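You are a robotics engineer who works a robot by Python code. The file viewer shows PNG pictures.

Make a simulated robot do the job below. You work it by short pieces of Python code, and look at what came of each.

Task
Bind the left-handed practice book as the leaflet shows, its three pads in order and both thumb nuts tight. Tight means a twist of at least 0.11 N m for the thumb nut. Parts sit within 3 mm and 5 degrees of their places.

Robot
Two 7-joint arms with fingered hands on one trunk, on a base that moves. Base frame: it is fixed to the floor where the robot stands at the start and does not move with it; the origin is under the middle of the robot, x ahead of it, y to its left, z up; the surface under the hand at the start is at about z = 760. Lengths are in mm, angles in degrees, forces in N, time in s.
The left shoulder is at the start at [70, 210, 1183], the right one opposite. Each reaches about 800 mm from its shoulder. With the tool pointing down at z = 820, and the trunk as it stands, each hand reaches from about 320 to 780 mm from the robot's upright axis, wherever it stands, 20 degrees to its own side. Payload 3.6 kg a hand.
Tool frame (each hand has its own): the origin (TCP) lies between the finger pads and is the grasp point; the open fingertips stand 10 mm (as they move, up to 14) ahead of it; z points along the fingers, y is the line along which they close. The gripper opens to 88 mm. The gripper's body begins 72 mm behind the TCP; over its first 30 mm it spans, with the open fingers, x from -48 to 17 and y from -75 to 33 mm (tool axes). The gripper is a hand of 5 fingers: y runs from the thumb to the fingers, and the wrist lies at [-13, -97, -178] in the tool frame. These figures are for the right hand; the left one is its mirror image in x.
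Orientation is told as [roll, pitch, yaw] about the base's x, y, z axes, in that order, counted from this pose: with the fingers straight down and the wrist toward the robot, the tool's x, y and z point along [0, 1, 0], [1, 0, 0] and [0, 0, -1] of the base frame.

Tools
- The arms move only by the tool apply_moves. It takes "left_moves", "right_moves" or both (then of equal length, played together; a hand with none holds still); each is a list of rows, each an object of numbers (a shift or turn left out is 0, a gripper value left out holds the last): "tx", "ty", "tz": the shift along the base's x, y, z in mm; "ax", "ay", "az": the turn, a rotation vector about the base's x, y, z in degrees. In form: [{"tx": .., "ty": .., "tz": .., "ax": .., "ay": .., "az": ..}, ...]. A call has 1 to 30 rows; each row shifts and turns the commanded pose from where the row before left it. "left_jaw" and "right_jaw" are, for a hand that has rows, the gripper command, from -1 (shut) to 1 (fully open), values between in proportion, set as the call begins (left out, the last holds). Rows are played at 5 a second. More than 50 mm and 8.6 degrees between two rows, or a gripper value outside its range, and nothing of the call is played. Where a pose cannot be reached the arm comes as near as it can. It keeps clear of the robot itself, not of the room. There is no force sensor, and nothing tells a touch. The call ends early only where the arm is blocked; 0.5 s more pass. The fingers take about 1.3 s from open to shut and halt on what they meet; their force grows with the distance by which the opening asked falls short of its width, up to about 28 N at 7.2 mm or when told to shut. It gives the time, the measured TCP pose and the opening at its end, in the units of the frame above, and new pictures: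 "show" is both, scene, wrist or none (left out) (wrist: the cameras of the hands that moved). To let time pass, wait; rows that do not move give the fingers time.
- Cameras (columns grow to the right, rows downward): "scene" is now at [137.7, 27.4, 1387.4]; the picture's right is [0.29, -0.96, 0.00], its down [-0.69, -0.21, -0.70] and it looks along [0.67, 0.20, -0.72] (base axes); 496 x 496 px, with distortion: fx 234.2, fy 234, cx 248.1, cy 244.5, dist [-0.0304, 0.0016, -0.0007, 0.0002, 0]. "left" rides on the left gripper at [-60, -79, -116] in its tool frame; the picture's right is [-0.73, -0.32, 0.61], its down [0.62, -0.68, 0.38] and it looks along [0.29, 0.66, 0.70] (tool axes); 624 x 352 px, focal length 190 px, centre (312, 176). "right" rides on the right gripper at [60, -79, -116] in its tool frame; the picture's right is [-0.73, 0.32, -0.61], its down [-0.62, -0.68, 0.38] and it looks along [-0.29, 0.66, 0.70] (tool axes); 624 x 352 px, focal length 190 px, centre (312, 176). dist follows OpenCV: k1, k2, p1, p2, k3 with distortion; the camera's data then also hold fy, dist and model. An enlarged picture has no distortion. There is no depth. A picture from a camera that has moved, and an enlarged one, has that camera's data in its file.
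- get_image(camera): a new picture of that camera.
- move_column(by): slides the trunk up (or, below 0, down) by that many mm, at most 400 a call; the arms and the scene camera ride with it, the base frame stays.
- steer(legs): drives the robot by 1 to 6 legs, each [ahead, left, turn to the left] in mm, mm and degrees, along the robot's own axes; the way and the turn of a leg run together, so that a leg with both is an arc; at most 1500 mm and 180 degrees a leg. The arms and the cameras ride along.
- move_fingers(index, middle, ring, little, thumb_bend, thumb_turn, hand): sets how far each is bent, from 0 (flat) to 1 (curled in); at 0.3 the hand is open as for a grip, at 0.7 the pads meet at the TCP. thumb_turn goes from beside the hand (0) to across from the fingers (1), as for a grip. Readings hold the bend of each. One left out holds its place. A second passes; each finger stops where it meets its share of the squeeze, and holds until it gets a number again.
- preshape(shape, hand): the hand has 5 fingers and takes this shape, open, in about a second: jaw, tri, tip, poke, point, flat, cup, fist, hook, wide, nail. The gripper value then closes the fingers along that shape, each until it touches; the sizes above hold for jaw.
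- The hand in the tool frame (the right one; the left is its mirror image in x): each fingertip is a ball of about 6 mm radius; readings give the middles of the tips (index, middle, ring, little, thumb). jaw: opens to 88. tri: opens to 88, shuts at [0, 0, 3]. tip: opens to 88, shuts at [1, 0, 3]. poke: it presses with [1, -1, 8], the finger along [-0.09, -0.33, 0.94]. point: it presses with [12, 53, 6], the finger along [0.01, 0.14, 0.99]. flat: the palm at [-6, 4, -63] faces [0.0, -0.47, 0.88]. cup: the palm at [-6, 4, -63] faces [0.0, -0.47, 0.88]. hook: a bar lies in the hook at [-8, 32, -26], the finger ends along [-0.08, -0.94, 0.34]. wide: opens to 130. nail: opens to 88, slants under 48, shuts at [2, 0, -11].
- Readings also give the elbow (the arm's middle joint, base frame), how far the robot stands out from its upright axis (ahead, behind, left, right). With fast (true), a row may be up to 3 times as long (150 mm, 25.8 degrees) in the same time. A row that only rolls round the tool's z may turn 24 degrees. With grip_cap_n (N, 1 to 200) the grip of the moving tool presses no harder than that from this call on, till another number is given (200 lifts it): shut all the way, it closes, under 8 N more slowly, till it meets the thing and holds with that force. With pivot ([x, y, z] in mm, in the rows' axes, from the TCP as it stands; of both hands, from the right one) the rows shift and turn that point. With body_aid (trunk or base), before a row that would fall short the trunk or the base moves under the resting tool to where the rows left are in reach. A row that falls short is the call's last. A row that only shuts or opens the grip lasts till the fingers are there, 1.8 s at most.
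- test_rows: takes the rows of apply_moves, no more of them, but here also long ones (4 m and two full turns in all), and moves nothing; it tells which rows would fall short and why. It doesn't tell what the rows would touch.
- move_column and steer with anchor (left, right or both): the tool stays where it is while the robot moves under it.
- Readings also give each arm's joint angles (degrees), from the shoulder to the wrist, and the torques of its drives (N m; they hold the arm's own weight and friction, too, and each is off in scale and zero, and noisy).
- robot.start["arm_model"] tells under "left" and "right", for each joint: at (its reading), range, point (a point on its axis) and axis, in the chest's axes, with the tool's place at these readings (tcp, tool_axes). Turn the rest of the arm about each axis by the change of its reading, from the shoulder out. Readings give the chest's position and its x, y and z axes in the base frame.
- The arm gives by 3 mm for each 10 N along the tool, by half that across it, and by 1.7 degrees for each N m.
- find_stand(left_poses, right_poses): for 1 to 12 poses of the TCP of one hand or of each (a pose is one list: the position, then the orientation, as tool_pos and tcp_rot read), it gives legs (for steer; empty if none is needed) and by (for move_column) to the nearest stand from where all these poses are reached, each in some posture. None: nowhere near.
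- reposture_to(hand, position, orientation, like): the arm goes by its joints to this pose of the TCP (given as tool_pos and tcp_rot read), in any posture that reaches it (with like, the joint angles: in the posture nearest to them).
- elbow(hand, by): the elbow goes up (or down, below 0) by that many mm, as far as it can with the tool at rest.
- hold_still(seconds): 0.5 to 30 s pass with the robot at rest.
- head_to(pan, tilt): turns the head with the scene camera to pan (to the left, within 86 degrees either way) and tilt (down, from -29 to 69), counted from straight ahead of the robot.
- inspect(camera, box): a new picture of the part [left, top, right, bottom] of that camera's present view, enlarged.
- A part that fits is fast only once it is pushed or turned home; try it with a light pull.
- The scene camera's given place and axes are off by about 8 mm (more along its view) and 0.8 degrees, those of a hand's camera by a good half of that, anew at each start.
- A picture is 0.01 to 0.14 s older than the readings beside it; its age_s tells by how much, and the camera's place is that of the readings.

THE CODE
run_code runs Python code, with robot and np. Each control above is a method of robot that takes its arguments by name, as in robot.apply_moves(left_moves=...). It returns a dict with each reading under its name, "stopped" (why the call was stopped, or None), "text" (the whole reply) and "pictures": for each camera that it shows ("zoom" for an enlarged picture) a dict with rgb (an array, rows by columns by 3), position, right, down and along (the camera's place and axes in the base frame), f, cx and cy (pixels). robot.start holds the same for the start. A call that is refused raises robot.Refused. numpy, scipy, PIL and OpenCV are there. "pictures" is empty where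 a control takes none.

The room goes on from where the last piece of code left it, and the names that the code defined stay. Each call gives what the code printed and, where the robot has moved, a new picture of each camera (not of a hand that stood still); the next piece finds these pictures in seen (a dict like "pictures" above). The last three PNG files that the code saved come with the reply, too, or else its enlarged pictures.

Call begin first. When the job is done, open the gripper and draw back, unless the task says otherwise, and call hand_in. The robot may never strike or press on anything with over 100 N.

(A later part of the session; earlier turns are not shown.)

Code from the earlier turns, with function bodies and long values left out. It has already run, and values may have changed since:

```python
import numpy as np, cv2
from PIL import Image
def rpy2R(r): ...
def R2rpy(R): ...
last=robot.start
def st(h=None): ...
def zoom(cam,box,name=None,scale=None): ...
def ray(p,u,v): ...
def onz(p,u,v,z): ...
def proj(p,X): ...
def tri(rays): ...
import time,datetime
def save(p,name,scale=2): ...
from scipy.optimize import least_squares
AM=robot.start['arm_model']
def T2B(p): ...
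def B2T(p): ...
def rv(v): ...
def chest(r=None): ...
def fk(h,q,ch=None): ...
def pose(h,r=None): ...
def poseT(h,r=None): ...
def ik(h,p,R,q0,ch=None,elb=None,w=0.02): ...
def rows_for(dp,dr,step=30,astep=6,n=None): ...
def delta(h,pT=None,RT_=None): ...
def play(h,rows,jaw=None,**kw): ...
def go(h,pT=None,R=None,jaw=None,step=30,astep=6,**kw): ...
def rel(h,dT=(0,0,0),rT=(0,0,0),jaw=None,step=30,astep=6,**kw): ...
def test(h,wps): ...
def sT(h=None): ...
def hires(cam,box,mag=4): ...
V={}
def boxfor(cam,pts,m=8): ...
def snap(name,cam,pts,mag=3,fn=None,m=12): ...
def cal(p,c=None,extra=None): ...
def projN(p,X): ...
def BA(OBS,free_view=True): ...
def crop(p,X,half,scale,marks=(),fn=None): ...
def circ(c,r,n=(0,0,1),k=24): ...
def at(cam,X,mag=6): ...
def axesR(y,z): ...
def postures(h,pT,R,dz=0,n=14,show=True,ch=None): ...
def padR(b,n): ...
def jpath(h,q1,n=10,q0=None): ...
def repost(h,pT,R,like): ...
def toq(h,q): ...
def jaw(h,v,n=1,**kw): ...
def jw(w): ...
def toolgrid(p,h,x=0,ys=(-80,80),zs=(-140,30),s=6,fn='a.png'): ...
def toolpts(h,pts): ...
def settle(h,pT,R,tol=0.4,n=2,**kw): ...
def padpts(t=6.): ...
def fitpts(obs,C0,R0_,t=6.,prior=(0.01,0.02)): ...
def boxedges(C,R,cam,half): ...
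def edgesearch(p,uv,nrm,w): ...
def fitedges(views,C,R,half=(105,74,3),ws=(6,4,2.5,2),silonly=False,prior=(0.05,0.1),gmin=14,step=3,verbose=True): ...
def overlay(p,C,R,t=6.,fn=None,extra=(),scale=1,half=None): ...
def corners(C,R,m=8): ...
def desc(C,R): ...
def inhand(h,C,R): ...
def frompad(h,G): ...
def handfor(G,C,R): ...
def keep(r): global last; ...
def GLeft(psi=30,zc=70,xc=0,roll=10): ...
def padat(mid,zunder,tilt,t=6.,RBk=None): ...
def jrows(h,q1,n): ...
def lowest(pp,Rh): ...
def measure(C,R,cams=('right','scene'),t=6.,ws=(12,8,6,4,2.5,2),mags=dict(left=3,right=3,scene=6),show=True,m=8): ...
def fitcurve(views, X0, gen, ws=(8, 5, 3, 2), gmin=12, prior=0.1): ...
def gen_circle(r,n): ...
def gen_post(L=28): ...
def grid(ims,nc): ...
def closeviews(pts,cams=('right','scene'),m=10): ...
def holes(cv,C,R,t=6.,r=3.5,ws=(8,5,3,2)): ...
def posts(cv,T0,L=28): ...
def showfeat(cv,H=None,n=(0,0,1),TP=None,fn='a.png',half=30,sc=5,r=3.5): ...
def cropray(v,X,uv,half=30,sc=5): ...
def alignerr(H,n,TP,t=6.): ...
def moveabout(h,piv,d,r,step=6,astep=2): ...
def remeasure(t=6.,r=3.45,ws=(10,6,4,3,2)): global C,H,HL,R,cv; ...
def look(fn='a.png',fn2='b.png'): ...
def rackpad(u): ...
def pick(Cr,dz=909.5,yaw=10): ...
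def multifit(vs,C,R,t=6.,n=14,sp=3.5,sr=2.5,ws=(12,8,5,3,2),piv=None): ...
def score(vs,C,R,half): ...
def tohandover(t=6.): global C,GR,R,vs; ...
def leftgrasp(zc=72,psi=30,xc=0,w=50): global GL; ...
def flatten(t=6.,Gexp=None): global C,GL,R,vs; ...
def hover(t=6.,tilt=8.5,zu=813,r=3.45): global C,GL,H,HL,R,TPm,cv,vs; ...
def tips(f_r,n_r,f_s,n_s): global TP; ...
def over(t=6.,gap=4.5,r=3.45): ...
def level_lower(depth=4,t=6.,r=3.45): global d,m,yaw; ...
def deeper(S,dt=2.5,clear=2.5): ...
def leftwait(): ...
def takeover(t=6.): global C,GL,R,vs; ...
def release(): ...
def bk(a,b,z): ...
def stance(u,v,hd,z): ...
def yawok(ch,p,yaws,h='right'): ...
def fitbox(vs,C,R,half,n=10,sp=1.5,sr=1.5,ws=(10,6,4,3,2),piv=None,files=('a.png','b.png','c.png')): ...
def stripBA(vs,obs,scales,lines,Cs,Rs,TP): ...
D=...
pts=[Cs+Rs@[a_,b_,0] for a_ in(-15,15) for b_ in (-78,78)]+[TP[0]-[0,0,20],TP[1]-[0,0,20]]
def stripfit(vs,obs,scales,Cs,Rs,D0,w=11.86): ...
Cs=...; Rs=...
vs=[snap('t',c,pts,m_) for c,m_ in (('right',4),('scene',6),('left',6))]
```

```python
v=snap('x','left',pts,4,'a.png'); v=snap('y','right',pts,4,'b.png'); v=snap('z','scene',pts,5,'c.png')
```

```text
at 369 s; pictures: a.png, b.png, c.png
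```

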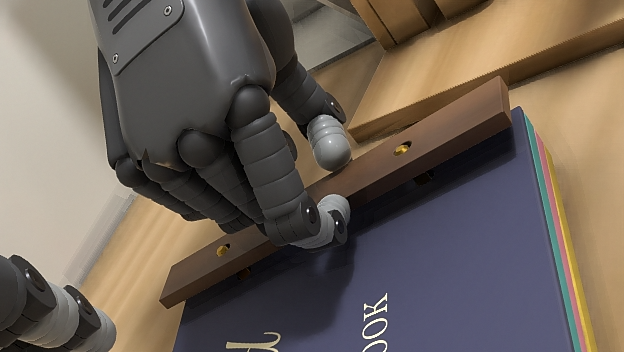

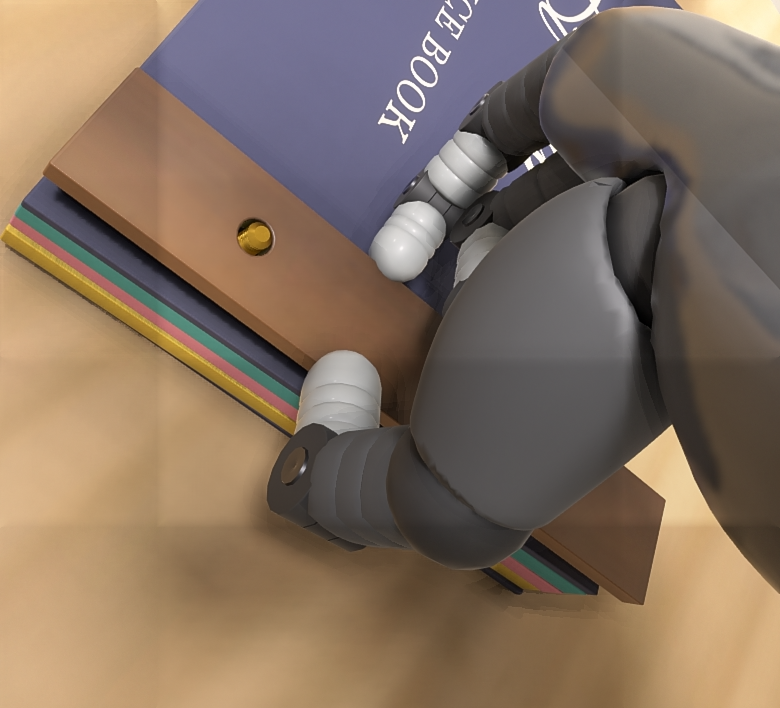

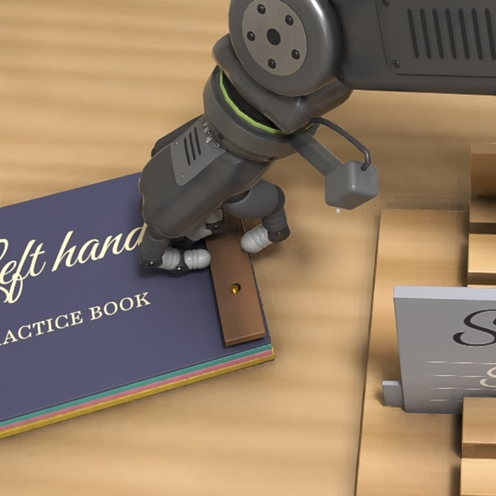

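```python
rel('right',(0,0,-3),step=1.5); print(poseT('right')[0])
rel('right',(0,0,-3),step=1.5); print(poseT('right')[0], last['right_fingertips'], last['right_joint torques'])
v=snap('x','left',pts,4,'a.png'); v=snap('y','right',pts,4,'b.png'); v=snap('z','scene',pts,5,'c.png')
```

```text
[736.539 140.992 790.5  ]
[736.734 140.531 788.1  ] [[2.3, 15.0, -10.1], [-7.3, -1.9, -47.9], [-21.1, -5.1, -53.8], [-30.8, -4.9, -58.1], [1.9, -16.5, -11.4]] [13.0, -0.52, 3.76, 1.67, 0.21, 0.02, -0.01]
at 370 s; pictures: scene, right, a.png, b.png, c.png
```

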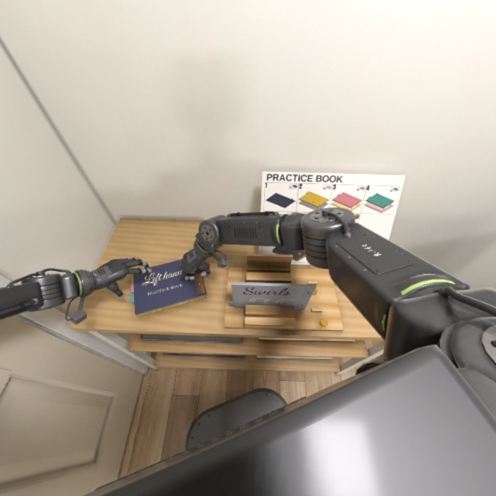

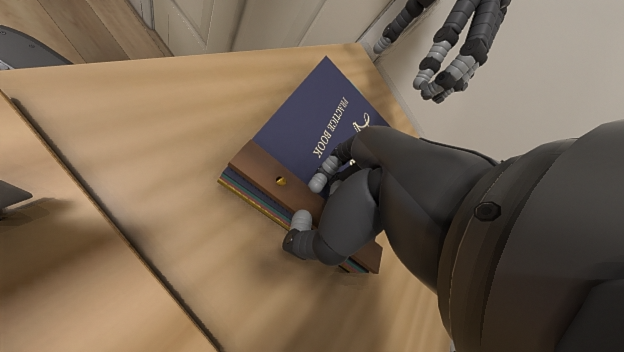

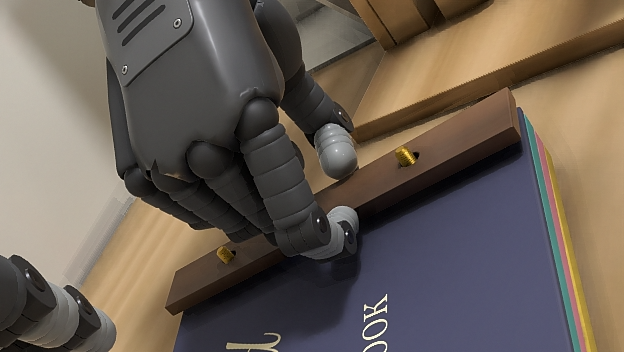

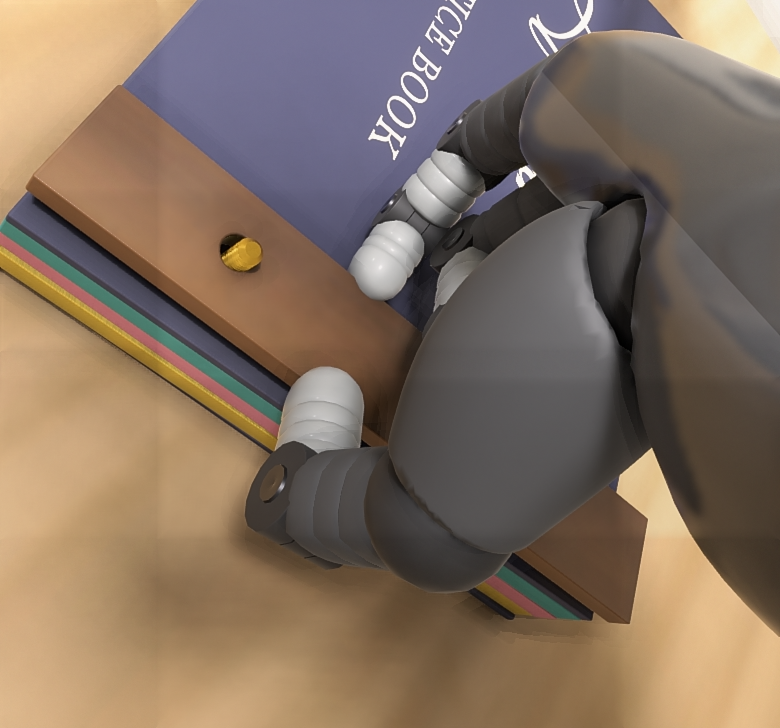

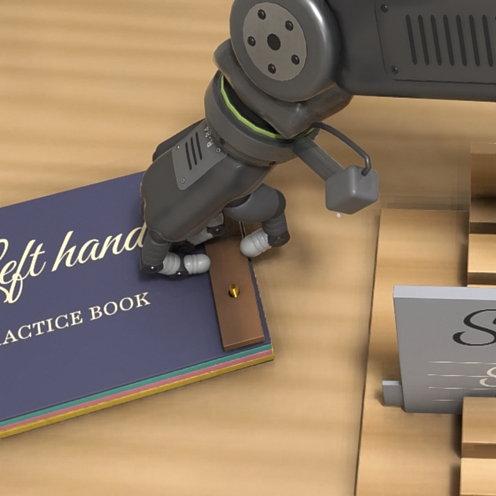

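```python
rel('right',(0,0,1.5),step=1.5)
jaw('right',jw(28),n=3); print(last['right_grip_width'], last['right_fingertips'])
v=snap('x','left',pts,4,'a.png')
rel('right',(0,0,24),step=6); print(poseT('right')[0])
v=snap('x','left',pts,4,'b.png'); v=snap('y','right',pts,4,'c.png')
```

```text
28.0 [[1.2, 20.2, -11.4], [-7.2, -3.2, -39.3], [-21.6, -6.1, -47.9], [-29.7, -6.9, -52.0], [2.1, -21.4, -12.0]]
[734.96  141.691 811.1  ]
at 373 s; pictures: scene, right, a.png, b.png, c.png
```

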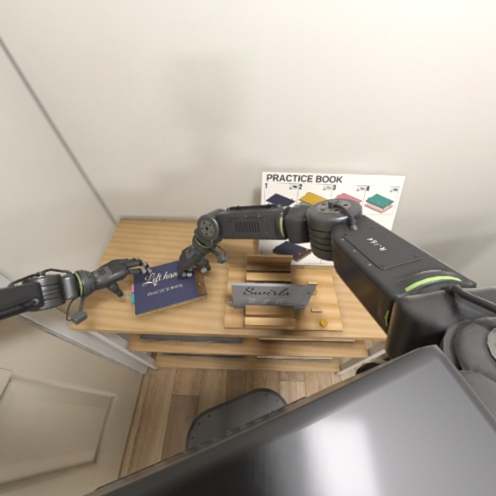

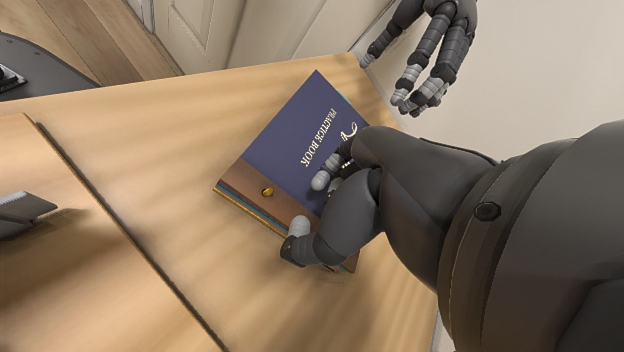

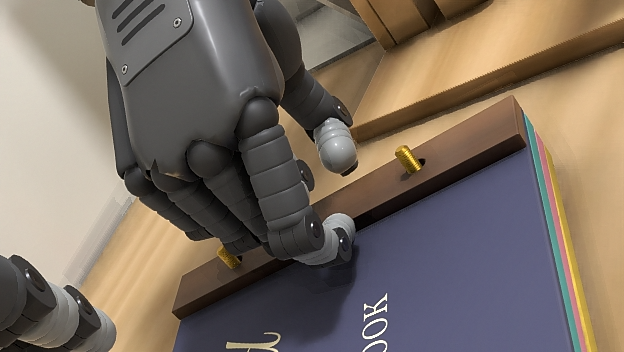

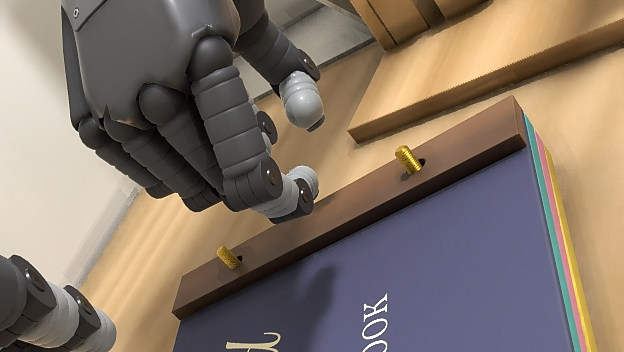

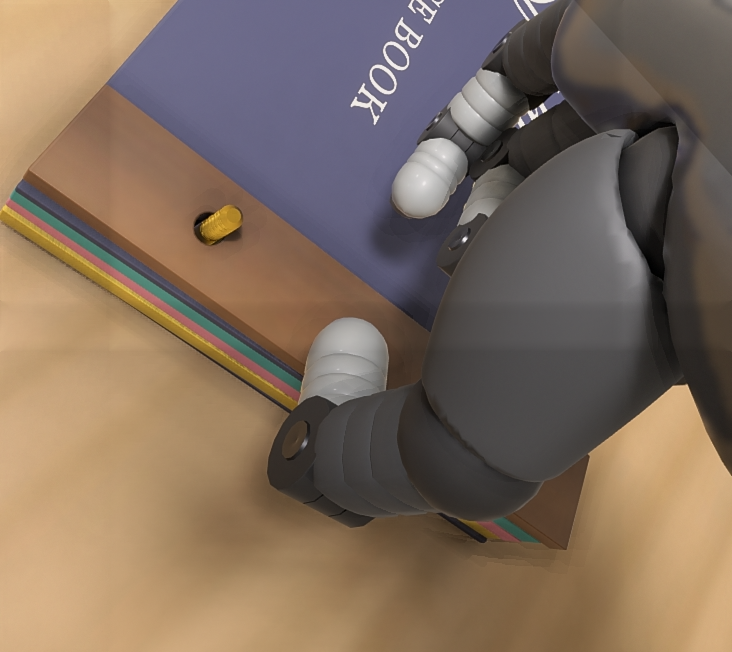

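```python
rel('right',(0,0,60),step=20)
o,R=poseT('right')
Rn=lambda yaw: rpy2R([0,0,yaw])
print(R2rpy(R), R2rpy(Rn(90)), Rn(0))
test('right',[(np.array([720,120,960.]),Rn(90)),(np.array([680,60,980.]),Rn(40))])
print(last['right_joint angles'], B2T(np.array(last['right_elbow'])))
```

```text
[  0.5   5.8 108.3] [ 0.  0. 90.] [[ 0.  1.  0.]
 [ 1.  0.  0.]
 [ 0.  0. -1.]]
every row is in reach
right fingertips at the last pose, as now bent (base frame): [[657.0, 238.0, 991.0], [650.0, 215.0, 1020.0], [659.0, 204.0, 1027.0], [667.0, 197.0, 1032.0], [632.0, 205.0, 992.0]]
[71.3, 23.6, -96.0, 74.5, 99.0, -48.1, -44.1] [ 675.357 -189.901 1153.7  ]
at 375 s; pictures: scene, right
```

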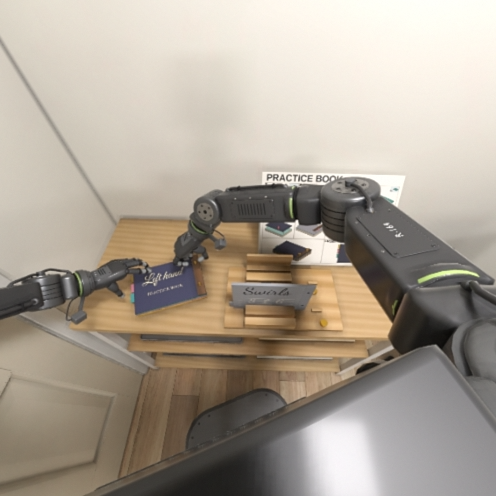

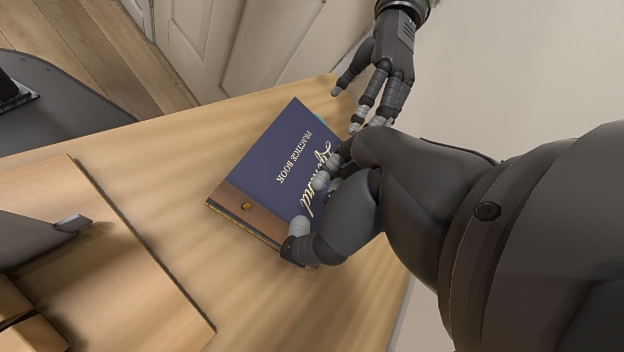

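```python
go('right',np.array([720,130,940.]),Rn(90)); print(last['right_joint angles'], B2T(np.array(last['right_elbow'])))
go('right',np.array([690,110,960.]),Rn(20)); print(last['right_joint angles'], B2T(np.array(last['right_elbow'])))
r=keep(robot.preshape(shape='tri',hand='right')); print(last['right_fingertips'],last['right_bend'],last['right_grip_width'])
for w in (34,26,20,16):
    jaw('right',jw(w),n=2,grip_cap_n=15); print(w,last['right_grip_width'],last['right_fingertips'],last['right_bend'])
print(last["right joints allow a turn about the tool's z of"])
print(AM['right']['range'])
```

```text
[78.1, 34.8, -98.1, 96.8, 82.2, -39.2, -6.7] [ 679.55  -249.555 1191.7  ]
[85.1, 27.2, -105.6, 116.9, 40.4, -80.7, 101.3] [ 687.359 -208.839 1217.8  ]
[[5.9, 49.2, 2.0], [-8.0, 46.0, 2.6], [-21.6, -6.1, -47.9], [-30.9, -6.7, -51.8], [0.3, -49.0, 1.1]] [0.3, 0.33, 0.95, 0.96, 0.36, 0.98] 78.7
34 33.1 [[6.6, 23.4, 3.0], [-7.0, 22.5, 3.2], [-22.0, -6.0, -46.2], [-29.9, -7.4, -51.6], [-0.1, -23.0, 2.1]] [0.55, 0.54, 0.95, 0.96, 0.54, 1.0]
26 25.9 [[8.3, 19.3, 4.3], [-7.9, 18.5, 4.0], [-22.0, -6.0, -46.2], [-31.1, -7.7, -51.9], [-0.5, -18.4, 2.4]] [0.57, 0.58, 0.95, 0.96, 0.57, 1.0]
20 19.1 [[7.2, 15.8, 2.9], [-7.2, 16.4, 2.7], [-22.0, -6.0, -46.2], [-30.1, -6.5, -51.7], [0.4, -15.7, 3.6]] [0.61, 0.61, 0.95, 0.96, 0.61, 1.0]
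16 16.8 [[7.7, 14.2, 2.8], [-7.0, 14.0, 2.5], [-22.0, -6.0, -46.2], [-30.1, -6.5, -51.7], [0.1, -14.6, 1.9]] [0.63, 0.63, 0.95, 0.96, 0.62, 1.0]
[100.0, -60.0]
[[-66.0, 170.0], [-23.0, 147.0], [-147.0, 147.0], [2.0, 144.0], [-164.0, 164.0], [-81.0, 81.0], [-172.0, 172.0]]
at 384 s; pictures: scene, right
```

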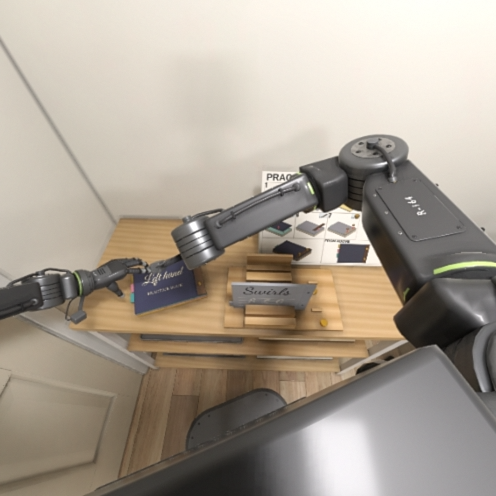

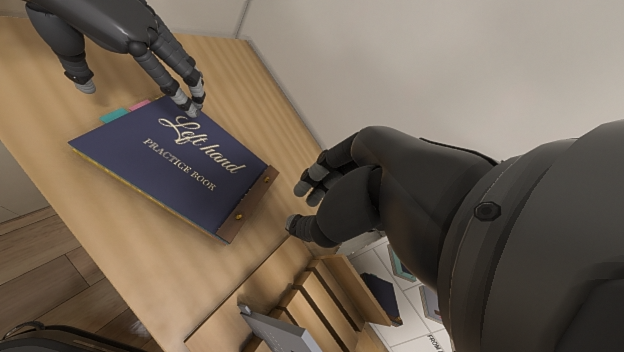

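```python
print([(k,V[k]['cam'],V[k]['rgb'].shape) for k in V])
z=hires('scene',[255,170,410,272],6); save(z,'a.png',1)
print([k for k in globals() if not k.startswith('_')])
```

```text
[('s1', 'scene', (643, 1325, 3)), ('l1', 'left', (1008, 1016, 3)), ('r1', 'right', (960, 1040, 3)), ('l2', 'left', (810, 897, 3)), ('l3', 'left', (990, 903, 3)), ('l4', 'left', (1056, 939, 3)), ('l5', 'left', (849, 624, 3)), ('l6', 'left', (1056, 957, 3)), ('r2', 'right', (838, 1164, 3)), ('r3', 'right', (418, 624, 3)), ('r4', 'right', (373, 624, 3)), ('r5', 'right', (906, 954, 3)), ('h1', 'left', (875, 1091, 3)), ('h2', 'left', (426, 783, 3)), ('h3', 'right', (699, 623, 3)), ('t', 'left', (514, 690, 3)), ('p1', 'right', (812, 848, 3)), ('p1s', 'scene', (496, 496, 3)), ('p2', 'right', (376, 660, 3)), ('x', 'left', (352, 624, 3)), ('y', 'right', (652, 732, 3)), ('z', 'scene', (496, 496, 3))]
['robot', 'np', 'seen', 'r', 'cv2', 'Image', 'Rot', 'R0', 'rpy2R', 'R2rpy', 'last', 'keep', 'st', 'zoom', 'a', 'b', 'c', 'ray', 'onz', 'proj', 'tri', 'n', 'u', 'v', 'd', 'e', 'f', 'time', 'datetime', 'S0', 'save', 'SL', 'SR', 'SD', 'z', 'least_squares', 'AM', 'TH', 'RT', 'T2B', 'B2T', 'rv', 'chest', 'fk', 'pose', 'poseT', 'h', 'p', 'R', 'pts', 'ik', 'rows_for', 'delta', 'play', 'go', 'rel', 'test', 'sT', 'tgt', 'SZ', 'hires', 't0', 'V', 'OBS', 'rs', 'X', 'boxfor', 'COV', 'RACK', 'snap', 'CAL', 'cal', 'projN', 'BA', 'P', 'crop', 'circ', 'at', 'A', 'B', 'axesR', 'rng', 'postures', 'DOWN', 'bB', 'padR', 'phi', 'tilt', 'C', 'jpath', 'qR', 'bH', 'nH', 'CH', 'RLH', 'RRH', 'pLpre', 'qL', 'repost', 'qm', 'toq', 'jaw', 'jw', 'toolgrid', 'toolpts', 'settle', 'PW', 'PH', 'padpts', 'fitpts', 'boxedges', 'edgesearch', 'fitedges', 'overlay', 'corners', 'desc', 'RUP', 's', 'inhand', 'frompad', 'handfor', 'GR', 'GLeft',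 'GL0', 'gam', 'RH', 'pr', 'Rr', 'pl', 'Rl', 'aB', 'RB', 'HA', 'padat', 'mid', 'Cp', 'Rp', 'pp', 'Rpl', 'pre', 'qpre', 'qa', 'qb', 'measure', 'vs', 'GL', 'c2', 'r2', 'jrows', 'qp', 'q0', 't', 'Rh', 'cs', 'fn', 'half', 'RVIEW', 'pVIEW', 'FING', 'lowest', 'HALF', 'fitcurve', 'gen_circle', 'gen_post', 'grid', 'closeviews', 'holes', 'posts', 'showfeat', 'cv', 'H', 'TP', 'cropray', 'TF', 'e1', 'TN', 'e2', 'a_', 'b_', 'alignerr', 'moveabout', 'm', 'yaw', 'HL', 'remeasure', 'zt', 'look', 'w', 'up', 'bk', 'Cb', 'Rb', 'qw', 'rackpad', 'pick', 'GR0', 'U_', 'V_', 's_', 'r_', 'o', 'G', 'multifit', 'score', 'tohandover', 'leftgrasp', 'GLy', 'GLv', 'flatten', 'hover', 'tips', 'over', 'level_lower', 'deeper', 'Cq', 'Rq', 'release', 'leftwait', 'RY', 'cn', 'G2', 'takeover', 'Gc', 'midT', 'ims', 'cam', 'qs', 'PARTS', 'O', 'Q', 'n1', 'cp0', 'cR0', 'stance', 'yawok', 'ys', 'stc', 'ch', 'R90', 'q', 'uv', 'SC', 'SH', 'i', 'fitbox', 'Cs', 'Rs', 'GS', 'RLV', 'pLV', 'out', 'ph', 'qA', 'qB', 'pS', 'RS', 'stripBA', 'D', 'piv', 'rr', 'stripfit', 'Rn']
at 384 s; pictures: a.png
```

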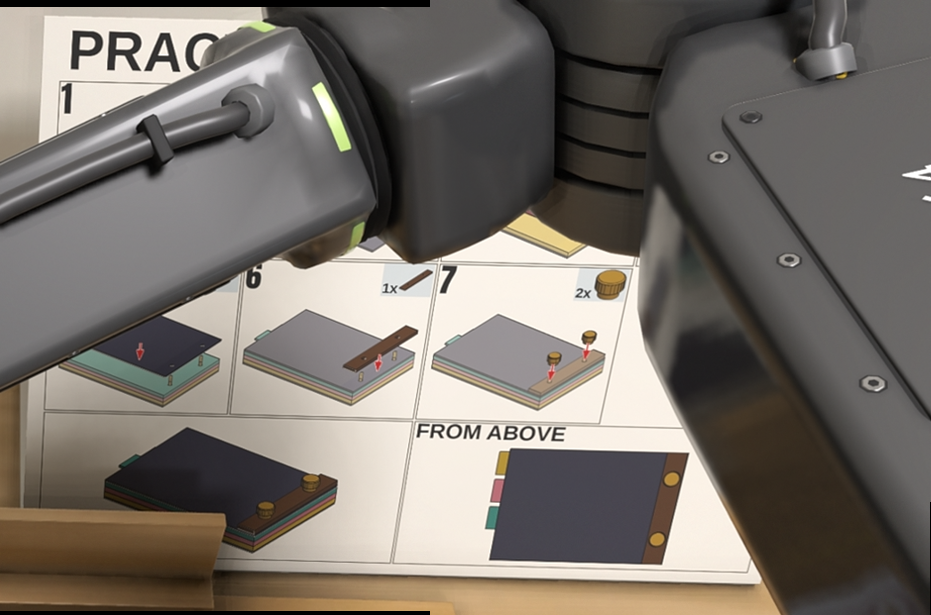

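```python
print(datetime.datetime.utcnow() if hasattr(datetime,'datetime') else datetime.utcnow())
N1=np.array([603.1,-231.4,786.3]); N2=np.array([701.6,-216.1,786.3])
test('right',[(np.array([700,60,965.]),Rn(60)),(np.array([701,-216,965.]),Rn(60)),(np.array([701,-216,860.]),Rn(60)),(np.array([701,-216,784.]),Rn(60))])
_=postures('right',np.array([701,-216,784.]),Rn(60))
print()
_=postures('right',np.array([603,-231,784.]),Rn(15))
```

```text
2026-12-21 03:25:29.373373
every row is in reach
right fingertips at the last pose, as now bent (base frame): [[731.0, -26.0, 781.0], [744.0, -30.0, 781.0], [752.0, -53.0, 830.0], [760.0, -57.0, 836.0], [729.0, -56.0, 782.0]]
  m  16 [ -20.   28.   15.  104. -121.   65.  129.] [ 379. -369.  987.]
  m  17 [ -20.   29.   15.  104. -121.   64.  129.] [ 379. -371.  989.]
  m  25 [ -22.   38.    8.  104. -116.   56.  135.] [ 393. -405. 1015.]
  m  28 [ -22.   41.    6.  104. -115.   53.  136.] [ 398. -414. 1023.]
  m  29 [ -22.   41.    6.  104. -115.   52.  136.] [ 400. -417. 1026.]
  m  27 [ -22.   58.   -9.  104. -108.   36.  145.] [ 443. -457. 1082.]
  m  40 [ -7.  73. -36. 104.  75. -20. -24.] [ 497. -469. 1139.]
  m  40 [ 11.  77. -58. 104.  74. -13. -18.] [ 519. -466. 1161.]
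  m   1 [  55.   78. -109.  104. -126.    4. -171.] [ 552. -454. 1189.]
  m   1 [  55.   78. -109.  104. -126.    4. -171.] [ 552. -454. 1189.]
  m   1 [  55.   78. -109.  104. -126.    4. -171.] [ 552. -454. 1189.]
  m  25 [  66.   77. -122.  104.   25.   -3.   40.] [ 561. -449. 1196.]
  m   5 [  66.   77. -123.  104. -159.    3. -135.] [ 562. -449. 1196.]
  m   1 [  67.   77. -123.  104. -163.    3. -131.] [ 562. -448. 1197.]

  m   1 [-26. -22.  40. 127.  26. -64. -43.] [ 244. -153.  977.]
  m   1 [-26. -22.  40. 127.  26. -64. -43.] [ 244. -153.  977.]
  m   1 [ -26.  -22.   40.  127. -154.   64.  137.] [ 244. -153.  977.]
  m   1 [ -26.  -22.   40.  127. -154.   64.  137.] [ 244. -153.  977.]
  m  17 [-37.  -6.  27. 127.  24. -56. -22.] [ 222. -245.  987.]
  m  17 [-37.  -5.  26. 127.  24. -55. -21.] [ 222. -250.  988.]
  m  17 [-40.  -0.  23. 127.  23. -53. -15.] [ 222. -279.  995.]
  m  17 [-41.   2.  22. 127.  22. -52. -12.] [ 223. -290.  998.]
  m  17 [-42.   5.  20. 127.  21. -51.  -8.] [ 225. -305. 1002.]
  m   1 [ -45.   18.   13.  126. -163.   46. -171.] [ 244. -366. 1024.]
  m  17 [-47.  26.   9. 127.  12. -44.  22.] [ 263. -399. 1040.]
  m   4 [-16.  78. -51. 127. 160.  50. -78.] [ 484. -481. 1160.]
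  m   7 [  33.   80. -105.  127.  157.   53.  -66.] [ 525. -467. 1176.]
at 384 s; pictures: scene
```

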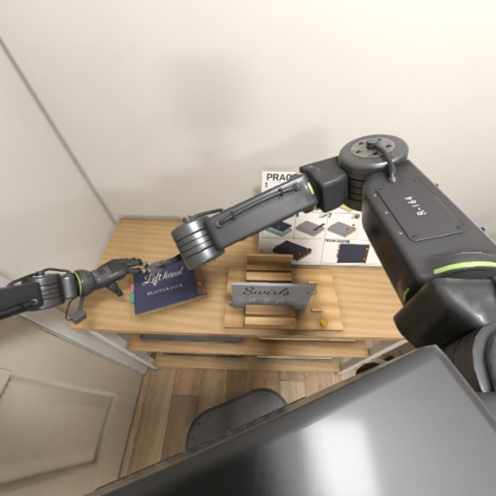

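```python
jaw('right',jw(60),n=1)
go('right',np.array([700,60,965.]),Rn(60)); print(last['right_joint angles'], B2T(np.array(last['right_elbow'])))
go('right',np.array([701,-216,965.]),Rn(60)); print(last['right_joint angles'], B2T(np.array(last['right_elbow'])))
go('right',np.array([701,-226,900.]),Rn(60)); print(last['right_joint angles'], B2T(np.array(last['right_elbow'])))
npts=np.array([N1+[-40,-40,-15],N2+[100,-40,-15],N2+[100,100,-15],N1+[-40,100,-15],N2+[0,0,100]])
snap('n','right',npts,3,'a.png'); snap('n','scene',npts,6,'b.png');
```

```text
[93.2, 45.1, -116.3, 120.9, 44.9, -43.3, 59.3] [ 674.154 -305.909 1255.8  ]
[97.6, 101.2, -120.1, 127.0, 84.9, -36.4, -16.4] [ 462.004 -498.381 1235.8  ]
[90.8, 95.1, -127.8, 119.6, 82.5, -22.6, -18.6] [ 491.696 -490.379 1240.2  ]
at 392 s; pictures: scene, right, a.png, b.png
```

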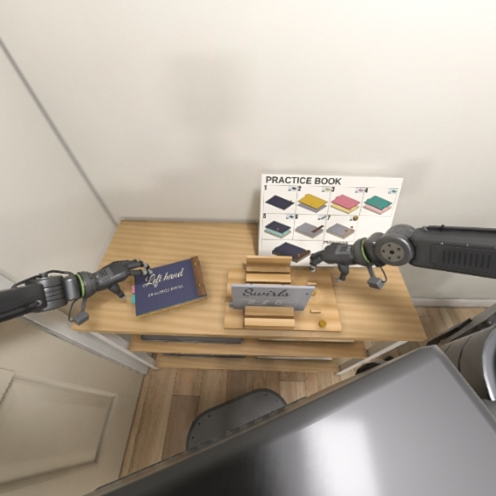

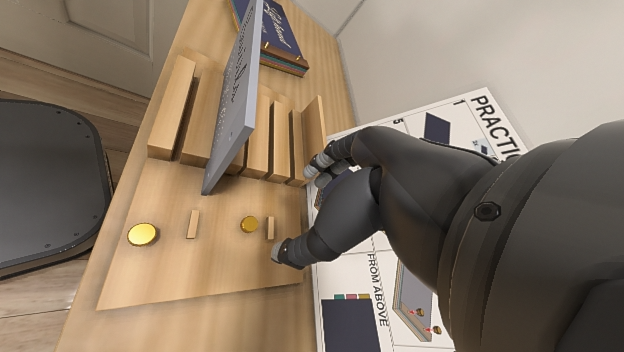

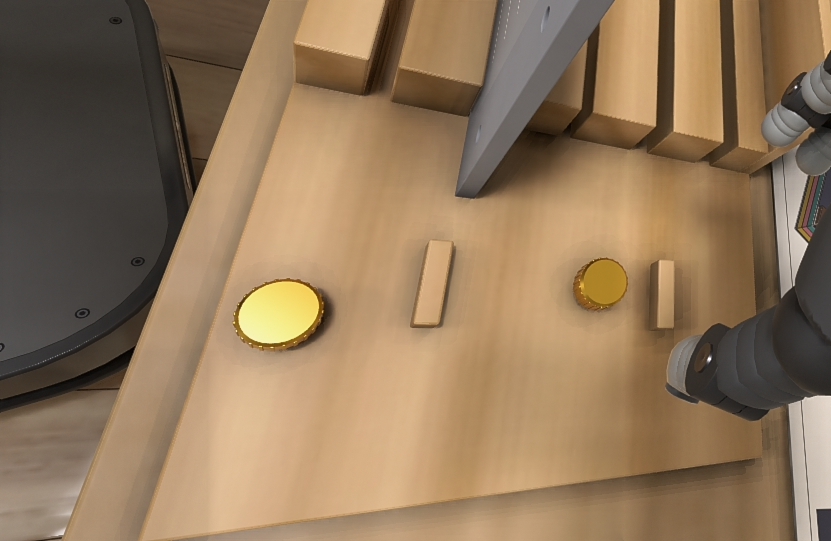

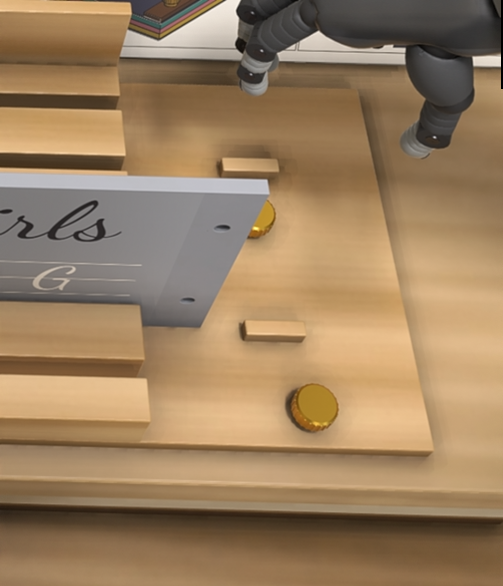

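```python
Z=np.array([0,0,1.])
def fixz(views,X0,r,z):
    X,e=fitcurve(views,X0,gen_circle(r,Z)); return X,e
va=at('right',N2); va1=at('right',N1)
print(fitcurve([va],N2,gen_circle(9.3,Z)),fitcurve([va1],N1,gen_circle(9.3,Z)))
im1=crop(va,N2,80,3,[circ(N2,9.3,Z,32)])
jaw('right',jw(44),n=1)
go('right',np.array([701,-218,830.]),Rn(70)); print(last['right_joint angles'], B2T(np.array(last['right_elbow'])))
vb=at('right',N2)
im2=crop(vb,N2,120,2,[circ(N2,9.3,Z,32)])
Image.fromarray(np.hstack([im1,im2])).save('a.png')
snap('n','right',npts,3,'b.png'); snap('n','scene',npts,6,'c.png');
```

```text
(array([ 698.97 , -217.701,  796.905]), 0.8798735019211785) (array([ 604.723, -231.287,  791.001]), 0.7541923175736542)
[83.0, 84.3, -130.9, 109.4, 109.7, -12.5, -51.7] [ 539.521 -468.631 1219.2  ]
at 394 s; pictures: scene, right, a.png, b.png, c.png
```

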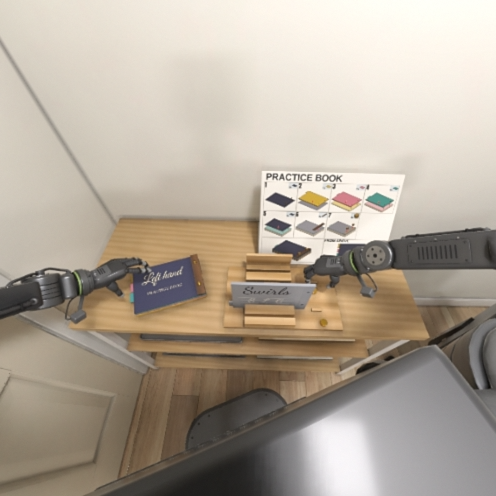

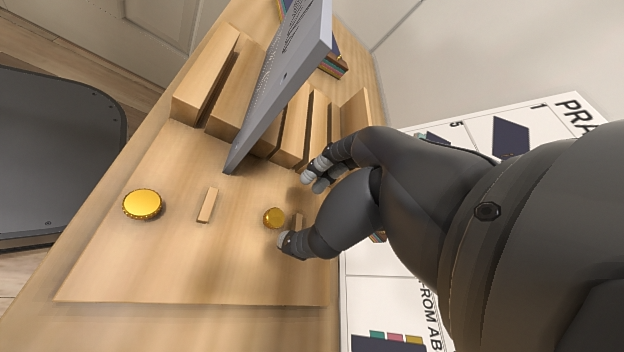

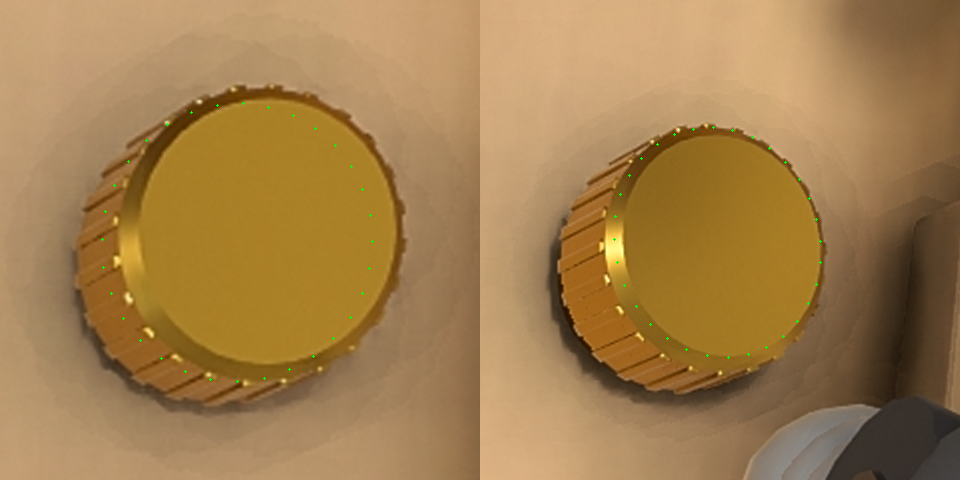

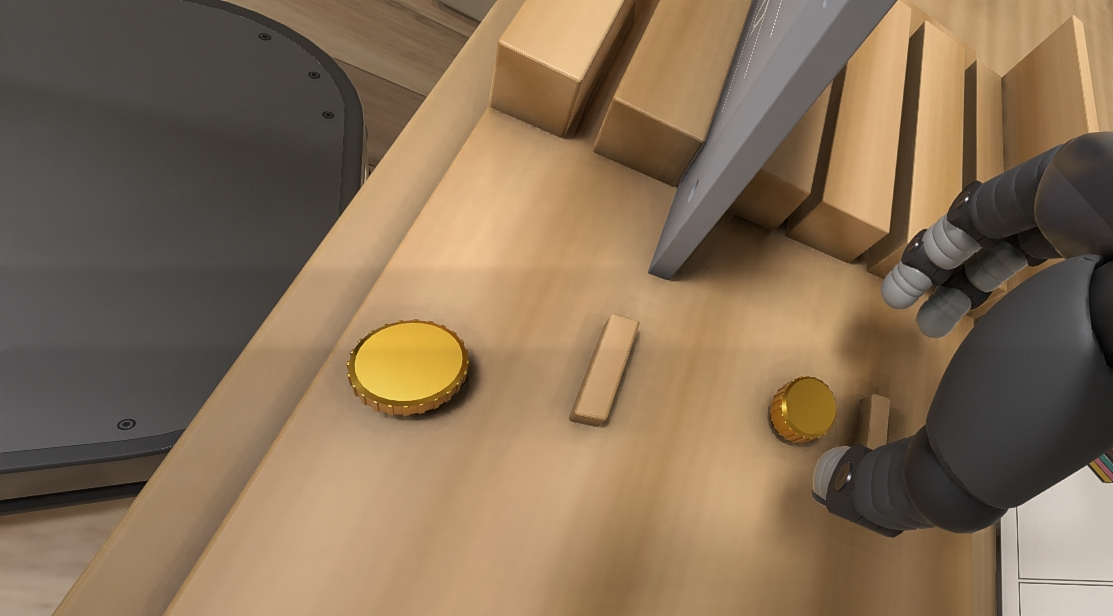

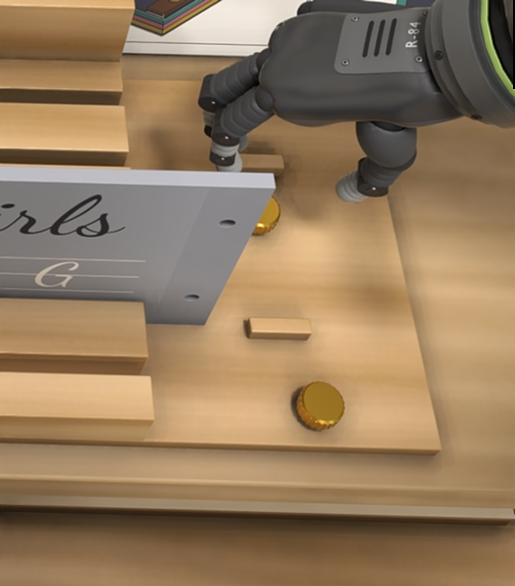

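```python
ra=cropray(va,N2,(267,231),80,3); rb=cropray(vb,N2,(242,246),120,2)
print(tri([ra,rb]))
def atz(r,z): o,d=r; return o+d*(z-o[2])/d[2]
print(atz(ra,786.3),atz(rb,786.3))
X0=atz(rb,786.3)
for rr_ in (8.6,8.8,9.0):
    print(rr_,fitcurve([vb],X0,gen_circle(rr_,Z),ws=(4,3,2),gmin=6,prior=0.02),fitcurve([va],atz(ra,786.3),gen_circle(rr_,Z),ws=(4,3,2),gmin=6,prior=0.02))
print(poseT('right')[0], last['right_fingertips'])
o,R=poseT('right'); tp=toolpts('right',last['right_fingertips'])
vw=snap('n','right',np.vstack([tp[[0,1,4]],N2]),4); crop(vw,o,200,2,[tp],'a.png');
```

```text
(array([ 707.062, -212.987,  775.985]), [0.23530433605593082, 0.23530433605624093])
[ 703.426 -215.387  786.3  ] [ 701.859 -216.535  786.3  ]
8.6 (array([ 698.758, -218.645,  792.966]), 0.08002655965243168) (array([ 700.127, -217.287,  795.697]), 0.06410340517659122)
8.8 (array([ 700.539, -217.331,  789.304]), 0.08133853842546021) (array([ 702.032, -216.159,  790.562]), 0.055299040015041434)
9.0 (array([ 702.291, -216.032,  785.702]), 0.10475943157372027) (array([ 703.961, -215.02 ,  785.377]), 0.05429456777182192)
[ 700.532 -220.134  831.9  ] [[7.1, 27.4, 3.3], [-6.9, 27.5, 3.4], [-22.0, -6.0, -46.2], [-30.1, -6.5, -51.7], [0.8, -28.7, 2.2]]
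at 394 s; pictures: a.png
```

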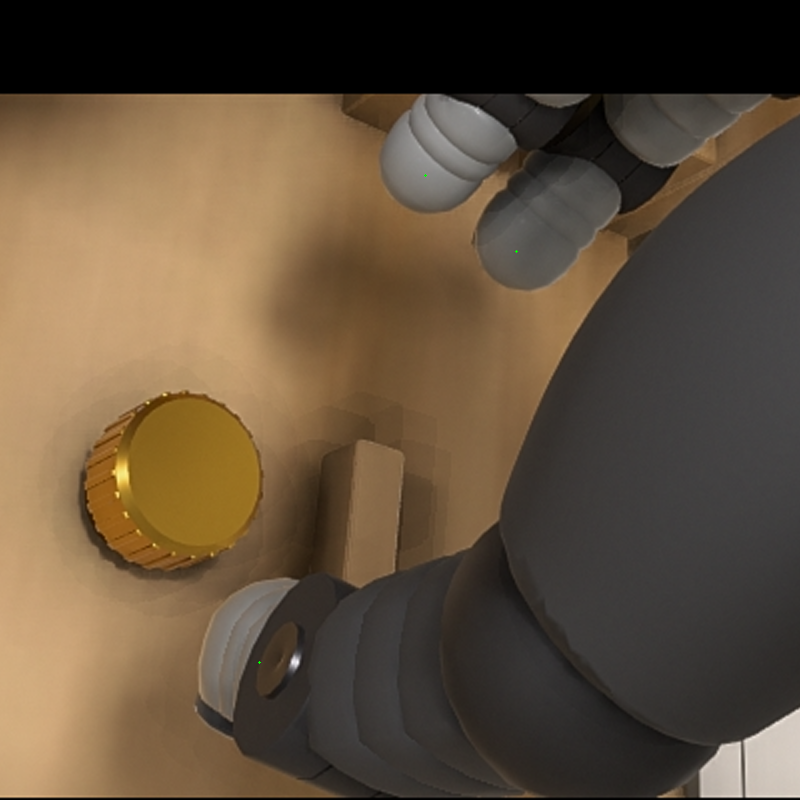

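```python
def nutfit(X0,cam='right',show=None,r=9.0,ws=(10,6,4,2)):
    v=at(cam,X0); X,e=fitcurve([v],X0,gen_circle(r,Z),ws=ws,gmin=6,prior=0.03)
    if show: crop(v,X,150,2,[circ(X,r,Z,32)],show)
    return X,e,v
def intool(X,h='right'):
    o,R=poseT(h); return (X-o)@R
N2=np.array([702.3,-216.0,785.7])
jaw('right',jw(36),n=1)
RP=Rn(75)
go('right',N2+[0,0,14]-RP@[0,0.8,0],RP,step=10); settle('right',N2+[0,0,14]-RP@[0,0.8,0],RP)
X,e,v=nutfit(N2,show='a.png'); print(X,e,intool(X),poseT('right')[0],R2rpy(poseT('right')[1]))
snap('n','scene',npts,6,'c.png');
```

```text
[ 702.306 -215.945  786.784] 0.2756181759130608 [ 0.891  0.375 12.316] [ 703.07  -216.538  799.1  ] [ 0.  0. 75.]
at 398 s; pictures: scene, right, a.png, c.png
```

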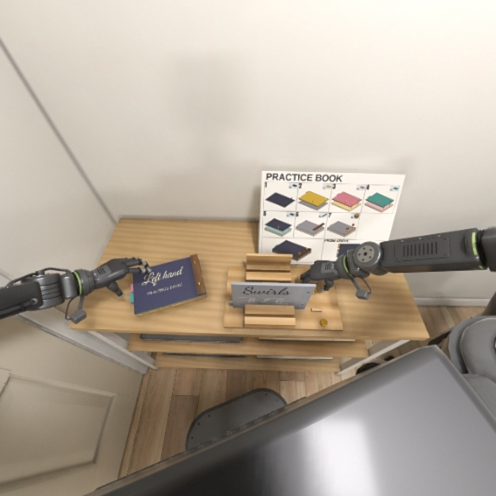

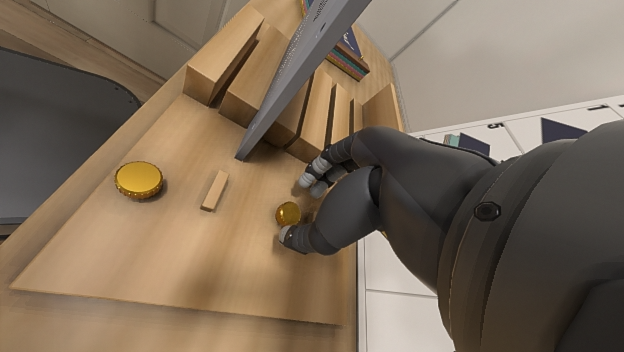

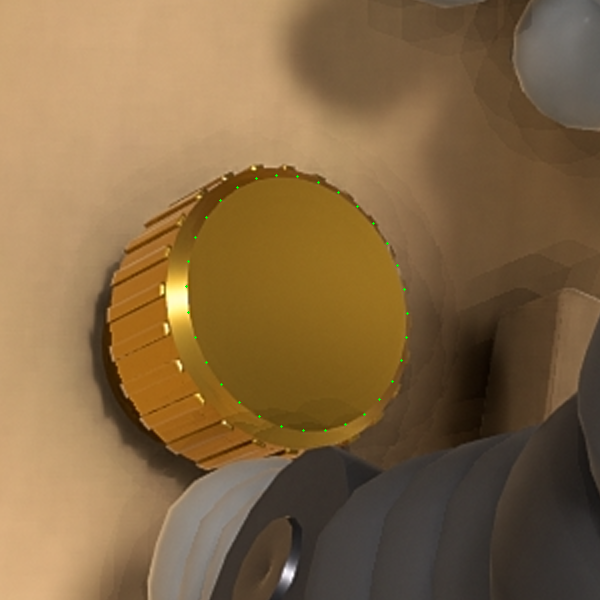

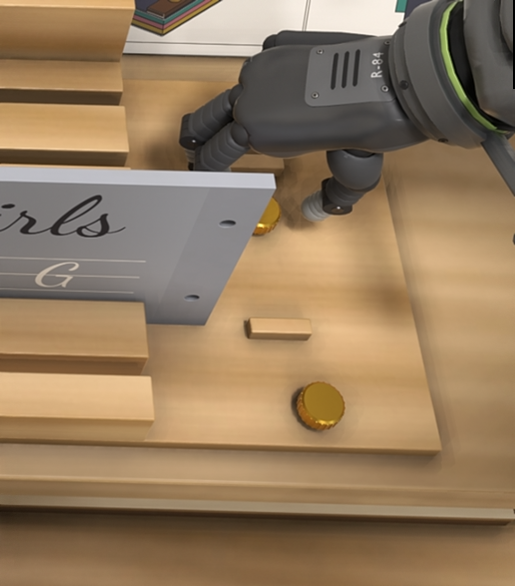

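```python
o,R=poseT('right')
tg=o+R@np.array([0.6,-0.3,14.4])
go('right',tg,RP,step=5); print(poseT('right')[0],tg)
X,e,v=nutfit(N2,show='a.png'); print(X,e,intool(X))
```

```text
[ 701.855 -215.619  786.4  ] [ 702.413 -216.673  784.7  ]
[ 702.204 -214.523  785.881] 0.2098599821312196 [-0.054  1.149  0.519]
at 400 s; pictures: scene, right, a.png
```

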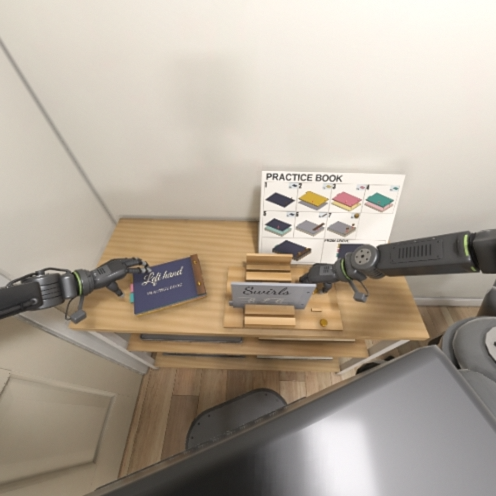

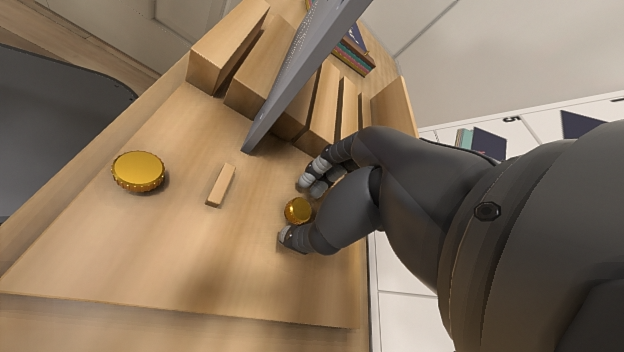

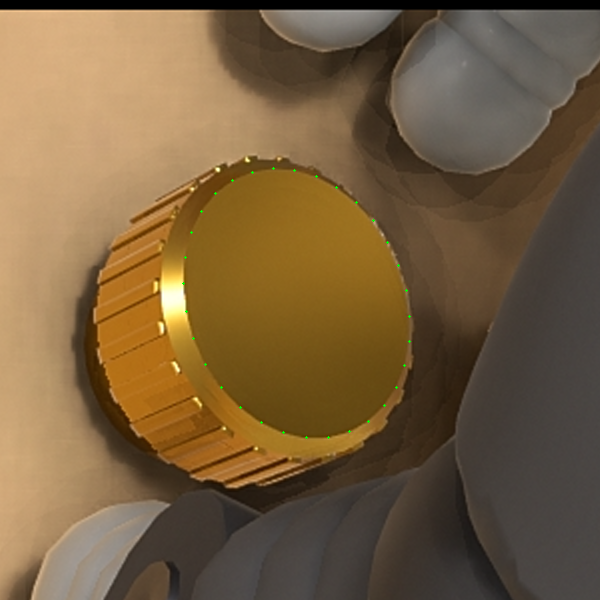

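```python
rel('right',(0,0,-2.2)); print(poseT('right')[0])
X,e,v=nutfit(N2); print(X,e,intool(X))
jaw('right',-1,n=4,grip_cap_n=10); print(last['right_grip_width'],last['right_fingertips'])
X,e,v=nutfit(X,show='a.png'); print(X,e,intool(X))
```

```text
[ 702.39 -216.37  783.2 ]
[ 696.949 -222.322  797.29 ] 0.30631054049962336 [  3.74   -7.157 -14.083]
12.8 [[6.9, 12.7, 4.1], [-8.2, 10.8, 4.5], [-20.8, -6.6, -51.8], [-29.9, -6.7, -56.9], [1.1, -13.6, 3.2]]
[ 699.06  -219.527  794.27 ] 0.632755787190843 [  2.519  -3.913 -11.066]
at 402 s; pictures: scene, right, a.png
```

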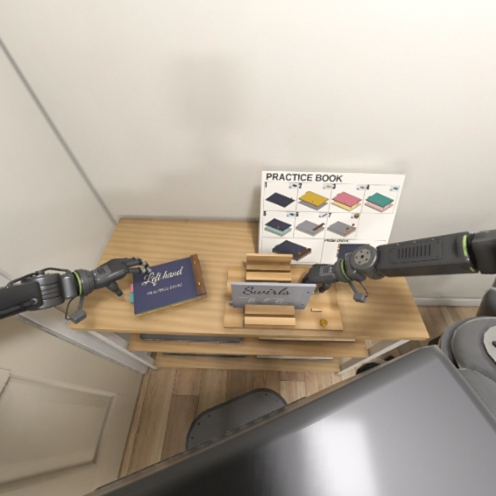

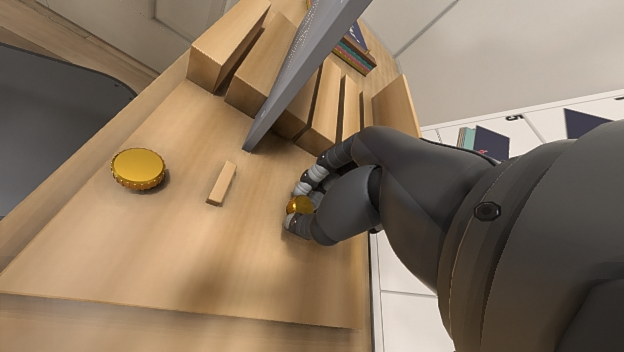

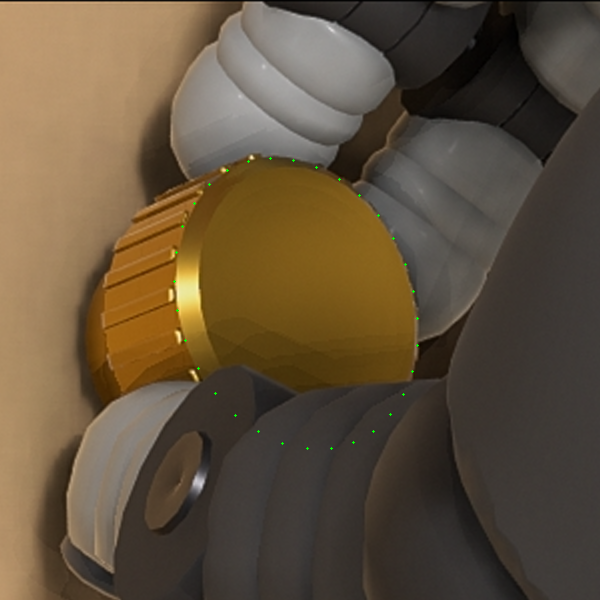

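```python
Xb,e=fitcurve([vb],np.array([702.3,-216.0,785.7]),gen_circle(9,Z),ws=(3,2),gmin=6,prior=0.03)
im1=crop(vb,Xb-[0,0,4],100,5,[circ(Xb,9,Z,32),circ(Xb-[0,0,1],10,Z,32),circ(Xb-[0,0,9],10,Z,64),circ(Xb-[0,0,14.5],7,Z,32)])
Image.fromarray(im1).save('b.png')
v1=at('right',N1); X1,e=fitcurve([v1],N1,gen_circle(9,Z),ws=(10,6,3,2),gmin=6,prior=0.03); print(X1,e)
crop(v1,X1-[0,0,4],200,2,[circ(X1,9,Z,32),circ(X1-[0,0,1],10,Z,32),circ(X1-[0,0,9],10,Z,64),circ(X1-[0,0,14.5],7,Z,32)],'c.png')
X,e=fitcurve([v],np.array([702.2,-215.3,785.8]),gen_circle(9,Z),ws=(4,3,2),gmin=6,prior=0.1); print(X,e,intool(X))
crop(v,X-[0,0,4],125,4,[circ(X,9,Z,32),circ(X-[0,0,9],10,Z,64)],'a.png');
```

```text
[ 605.709 -234.303  793.818] 1.1531378493123046
[ 702.213 -215.508  787.254] 0.5873738865718661 [ 0.501  0.785 -4.053]
at 402 s; pictures: b.png, c.png, a.png
```

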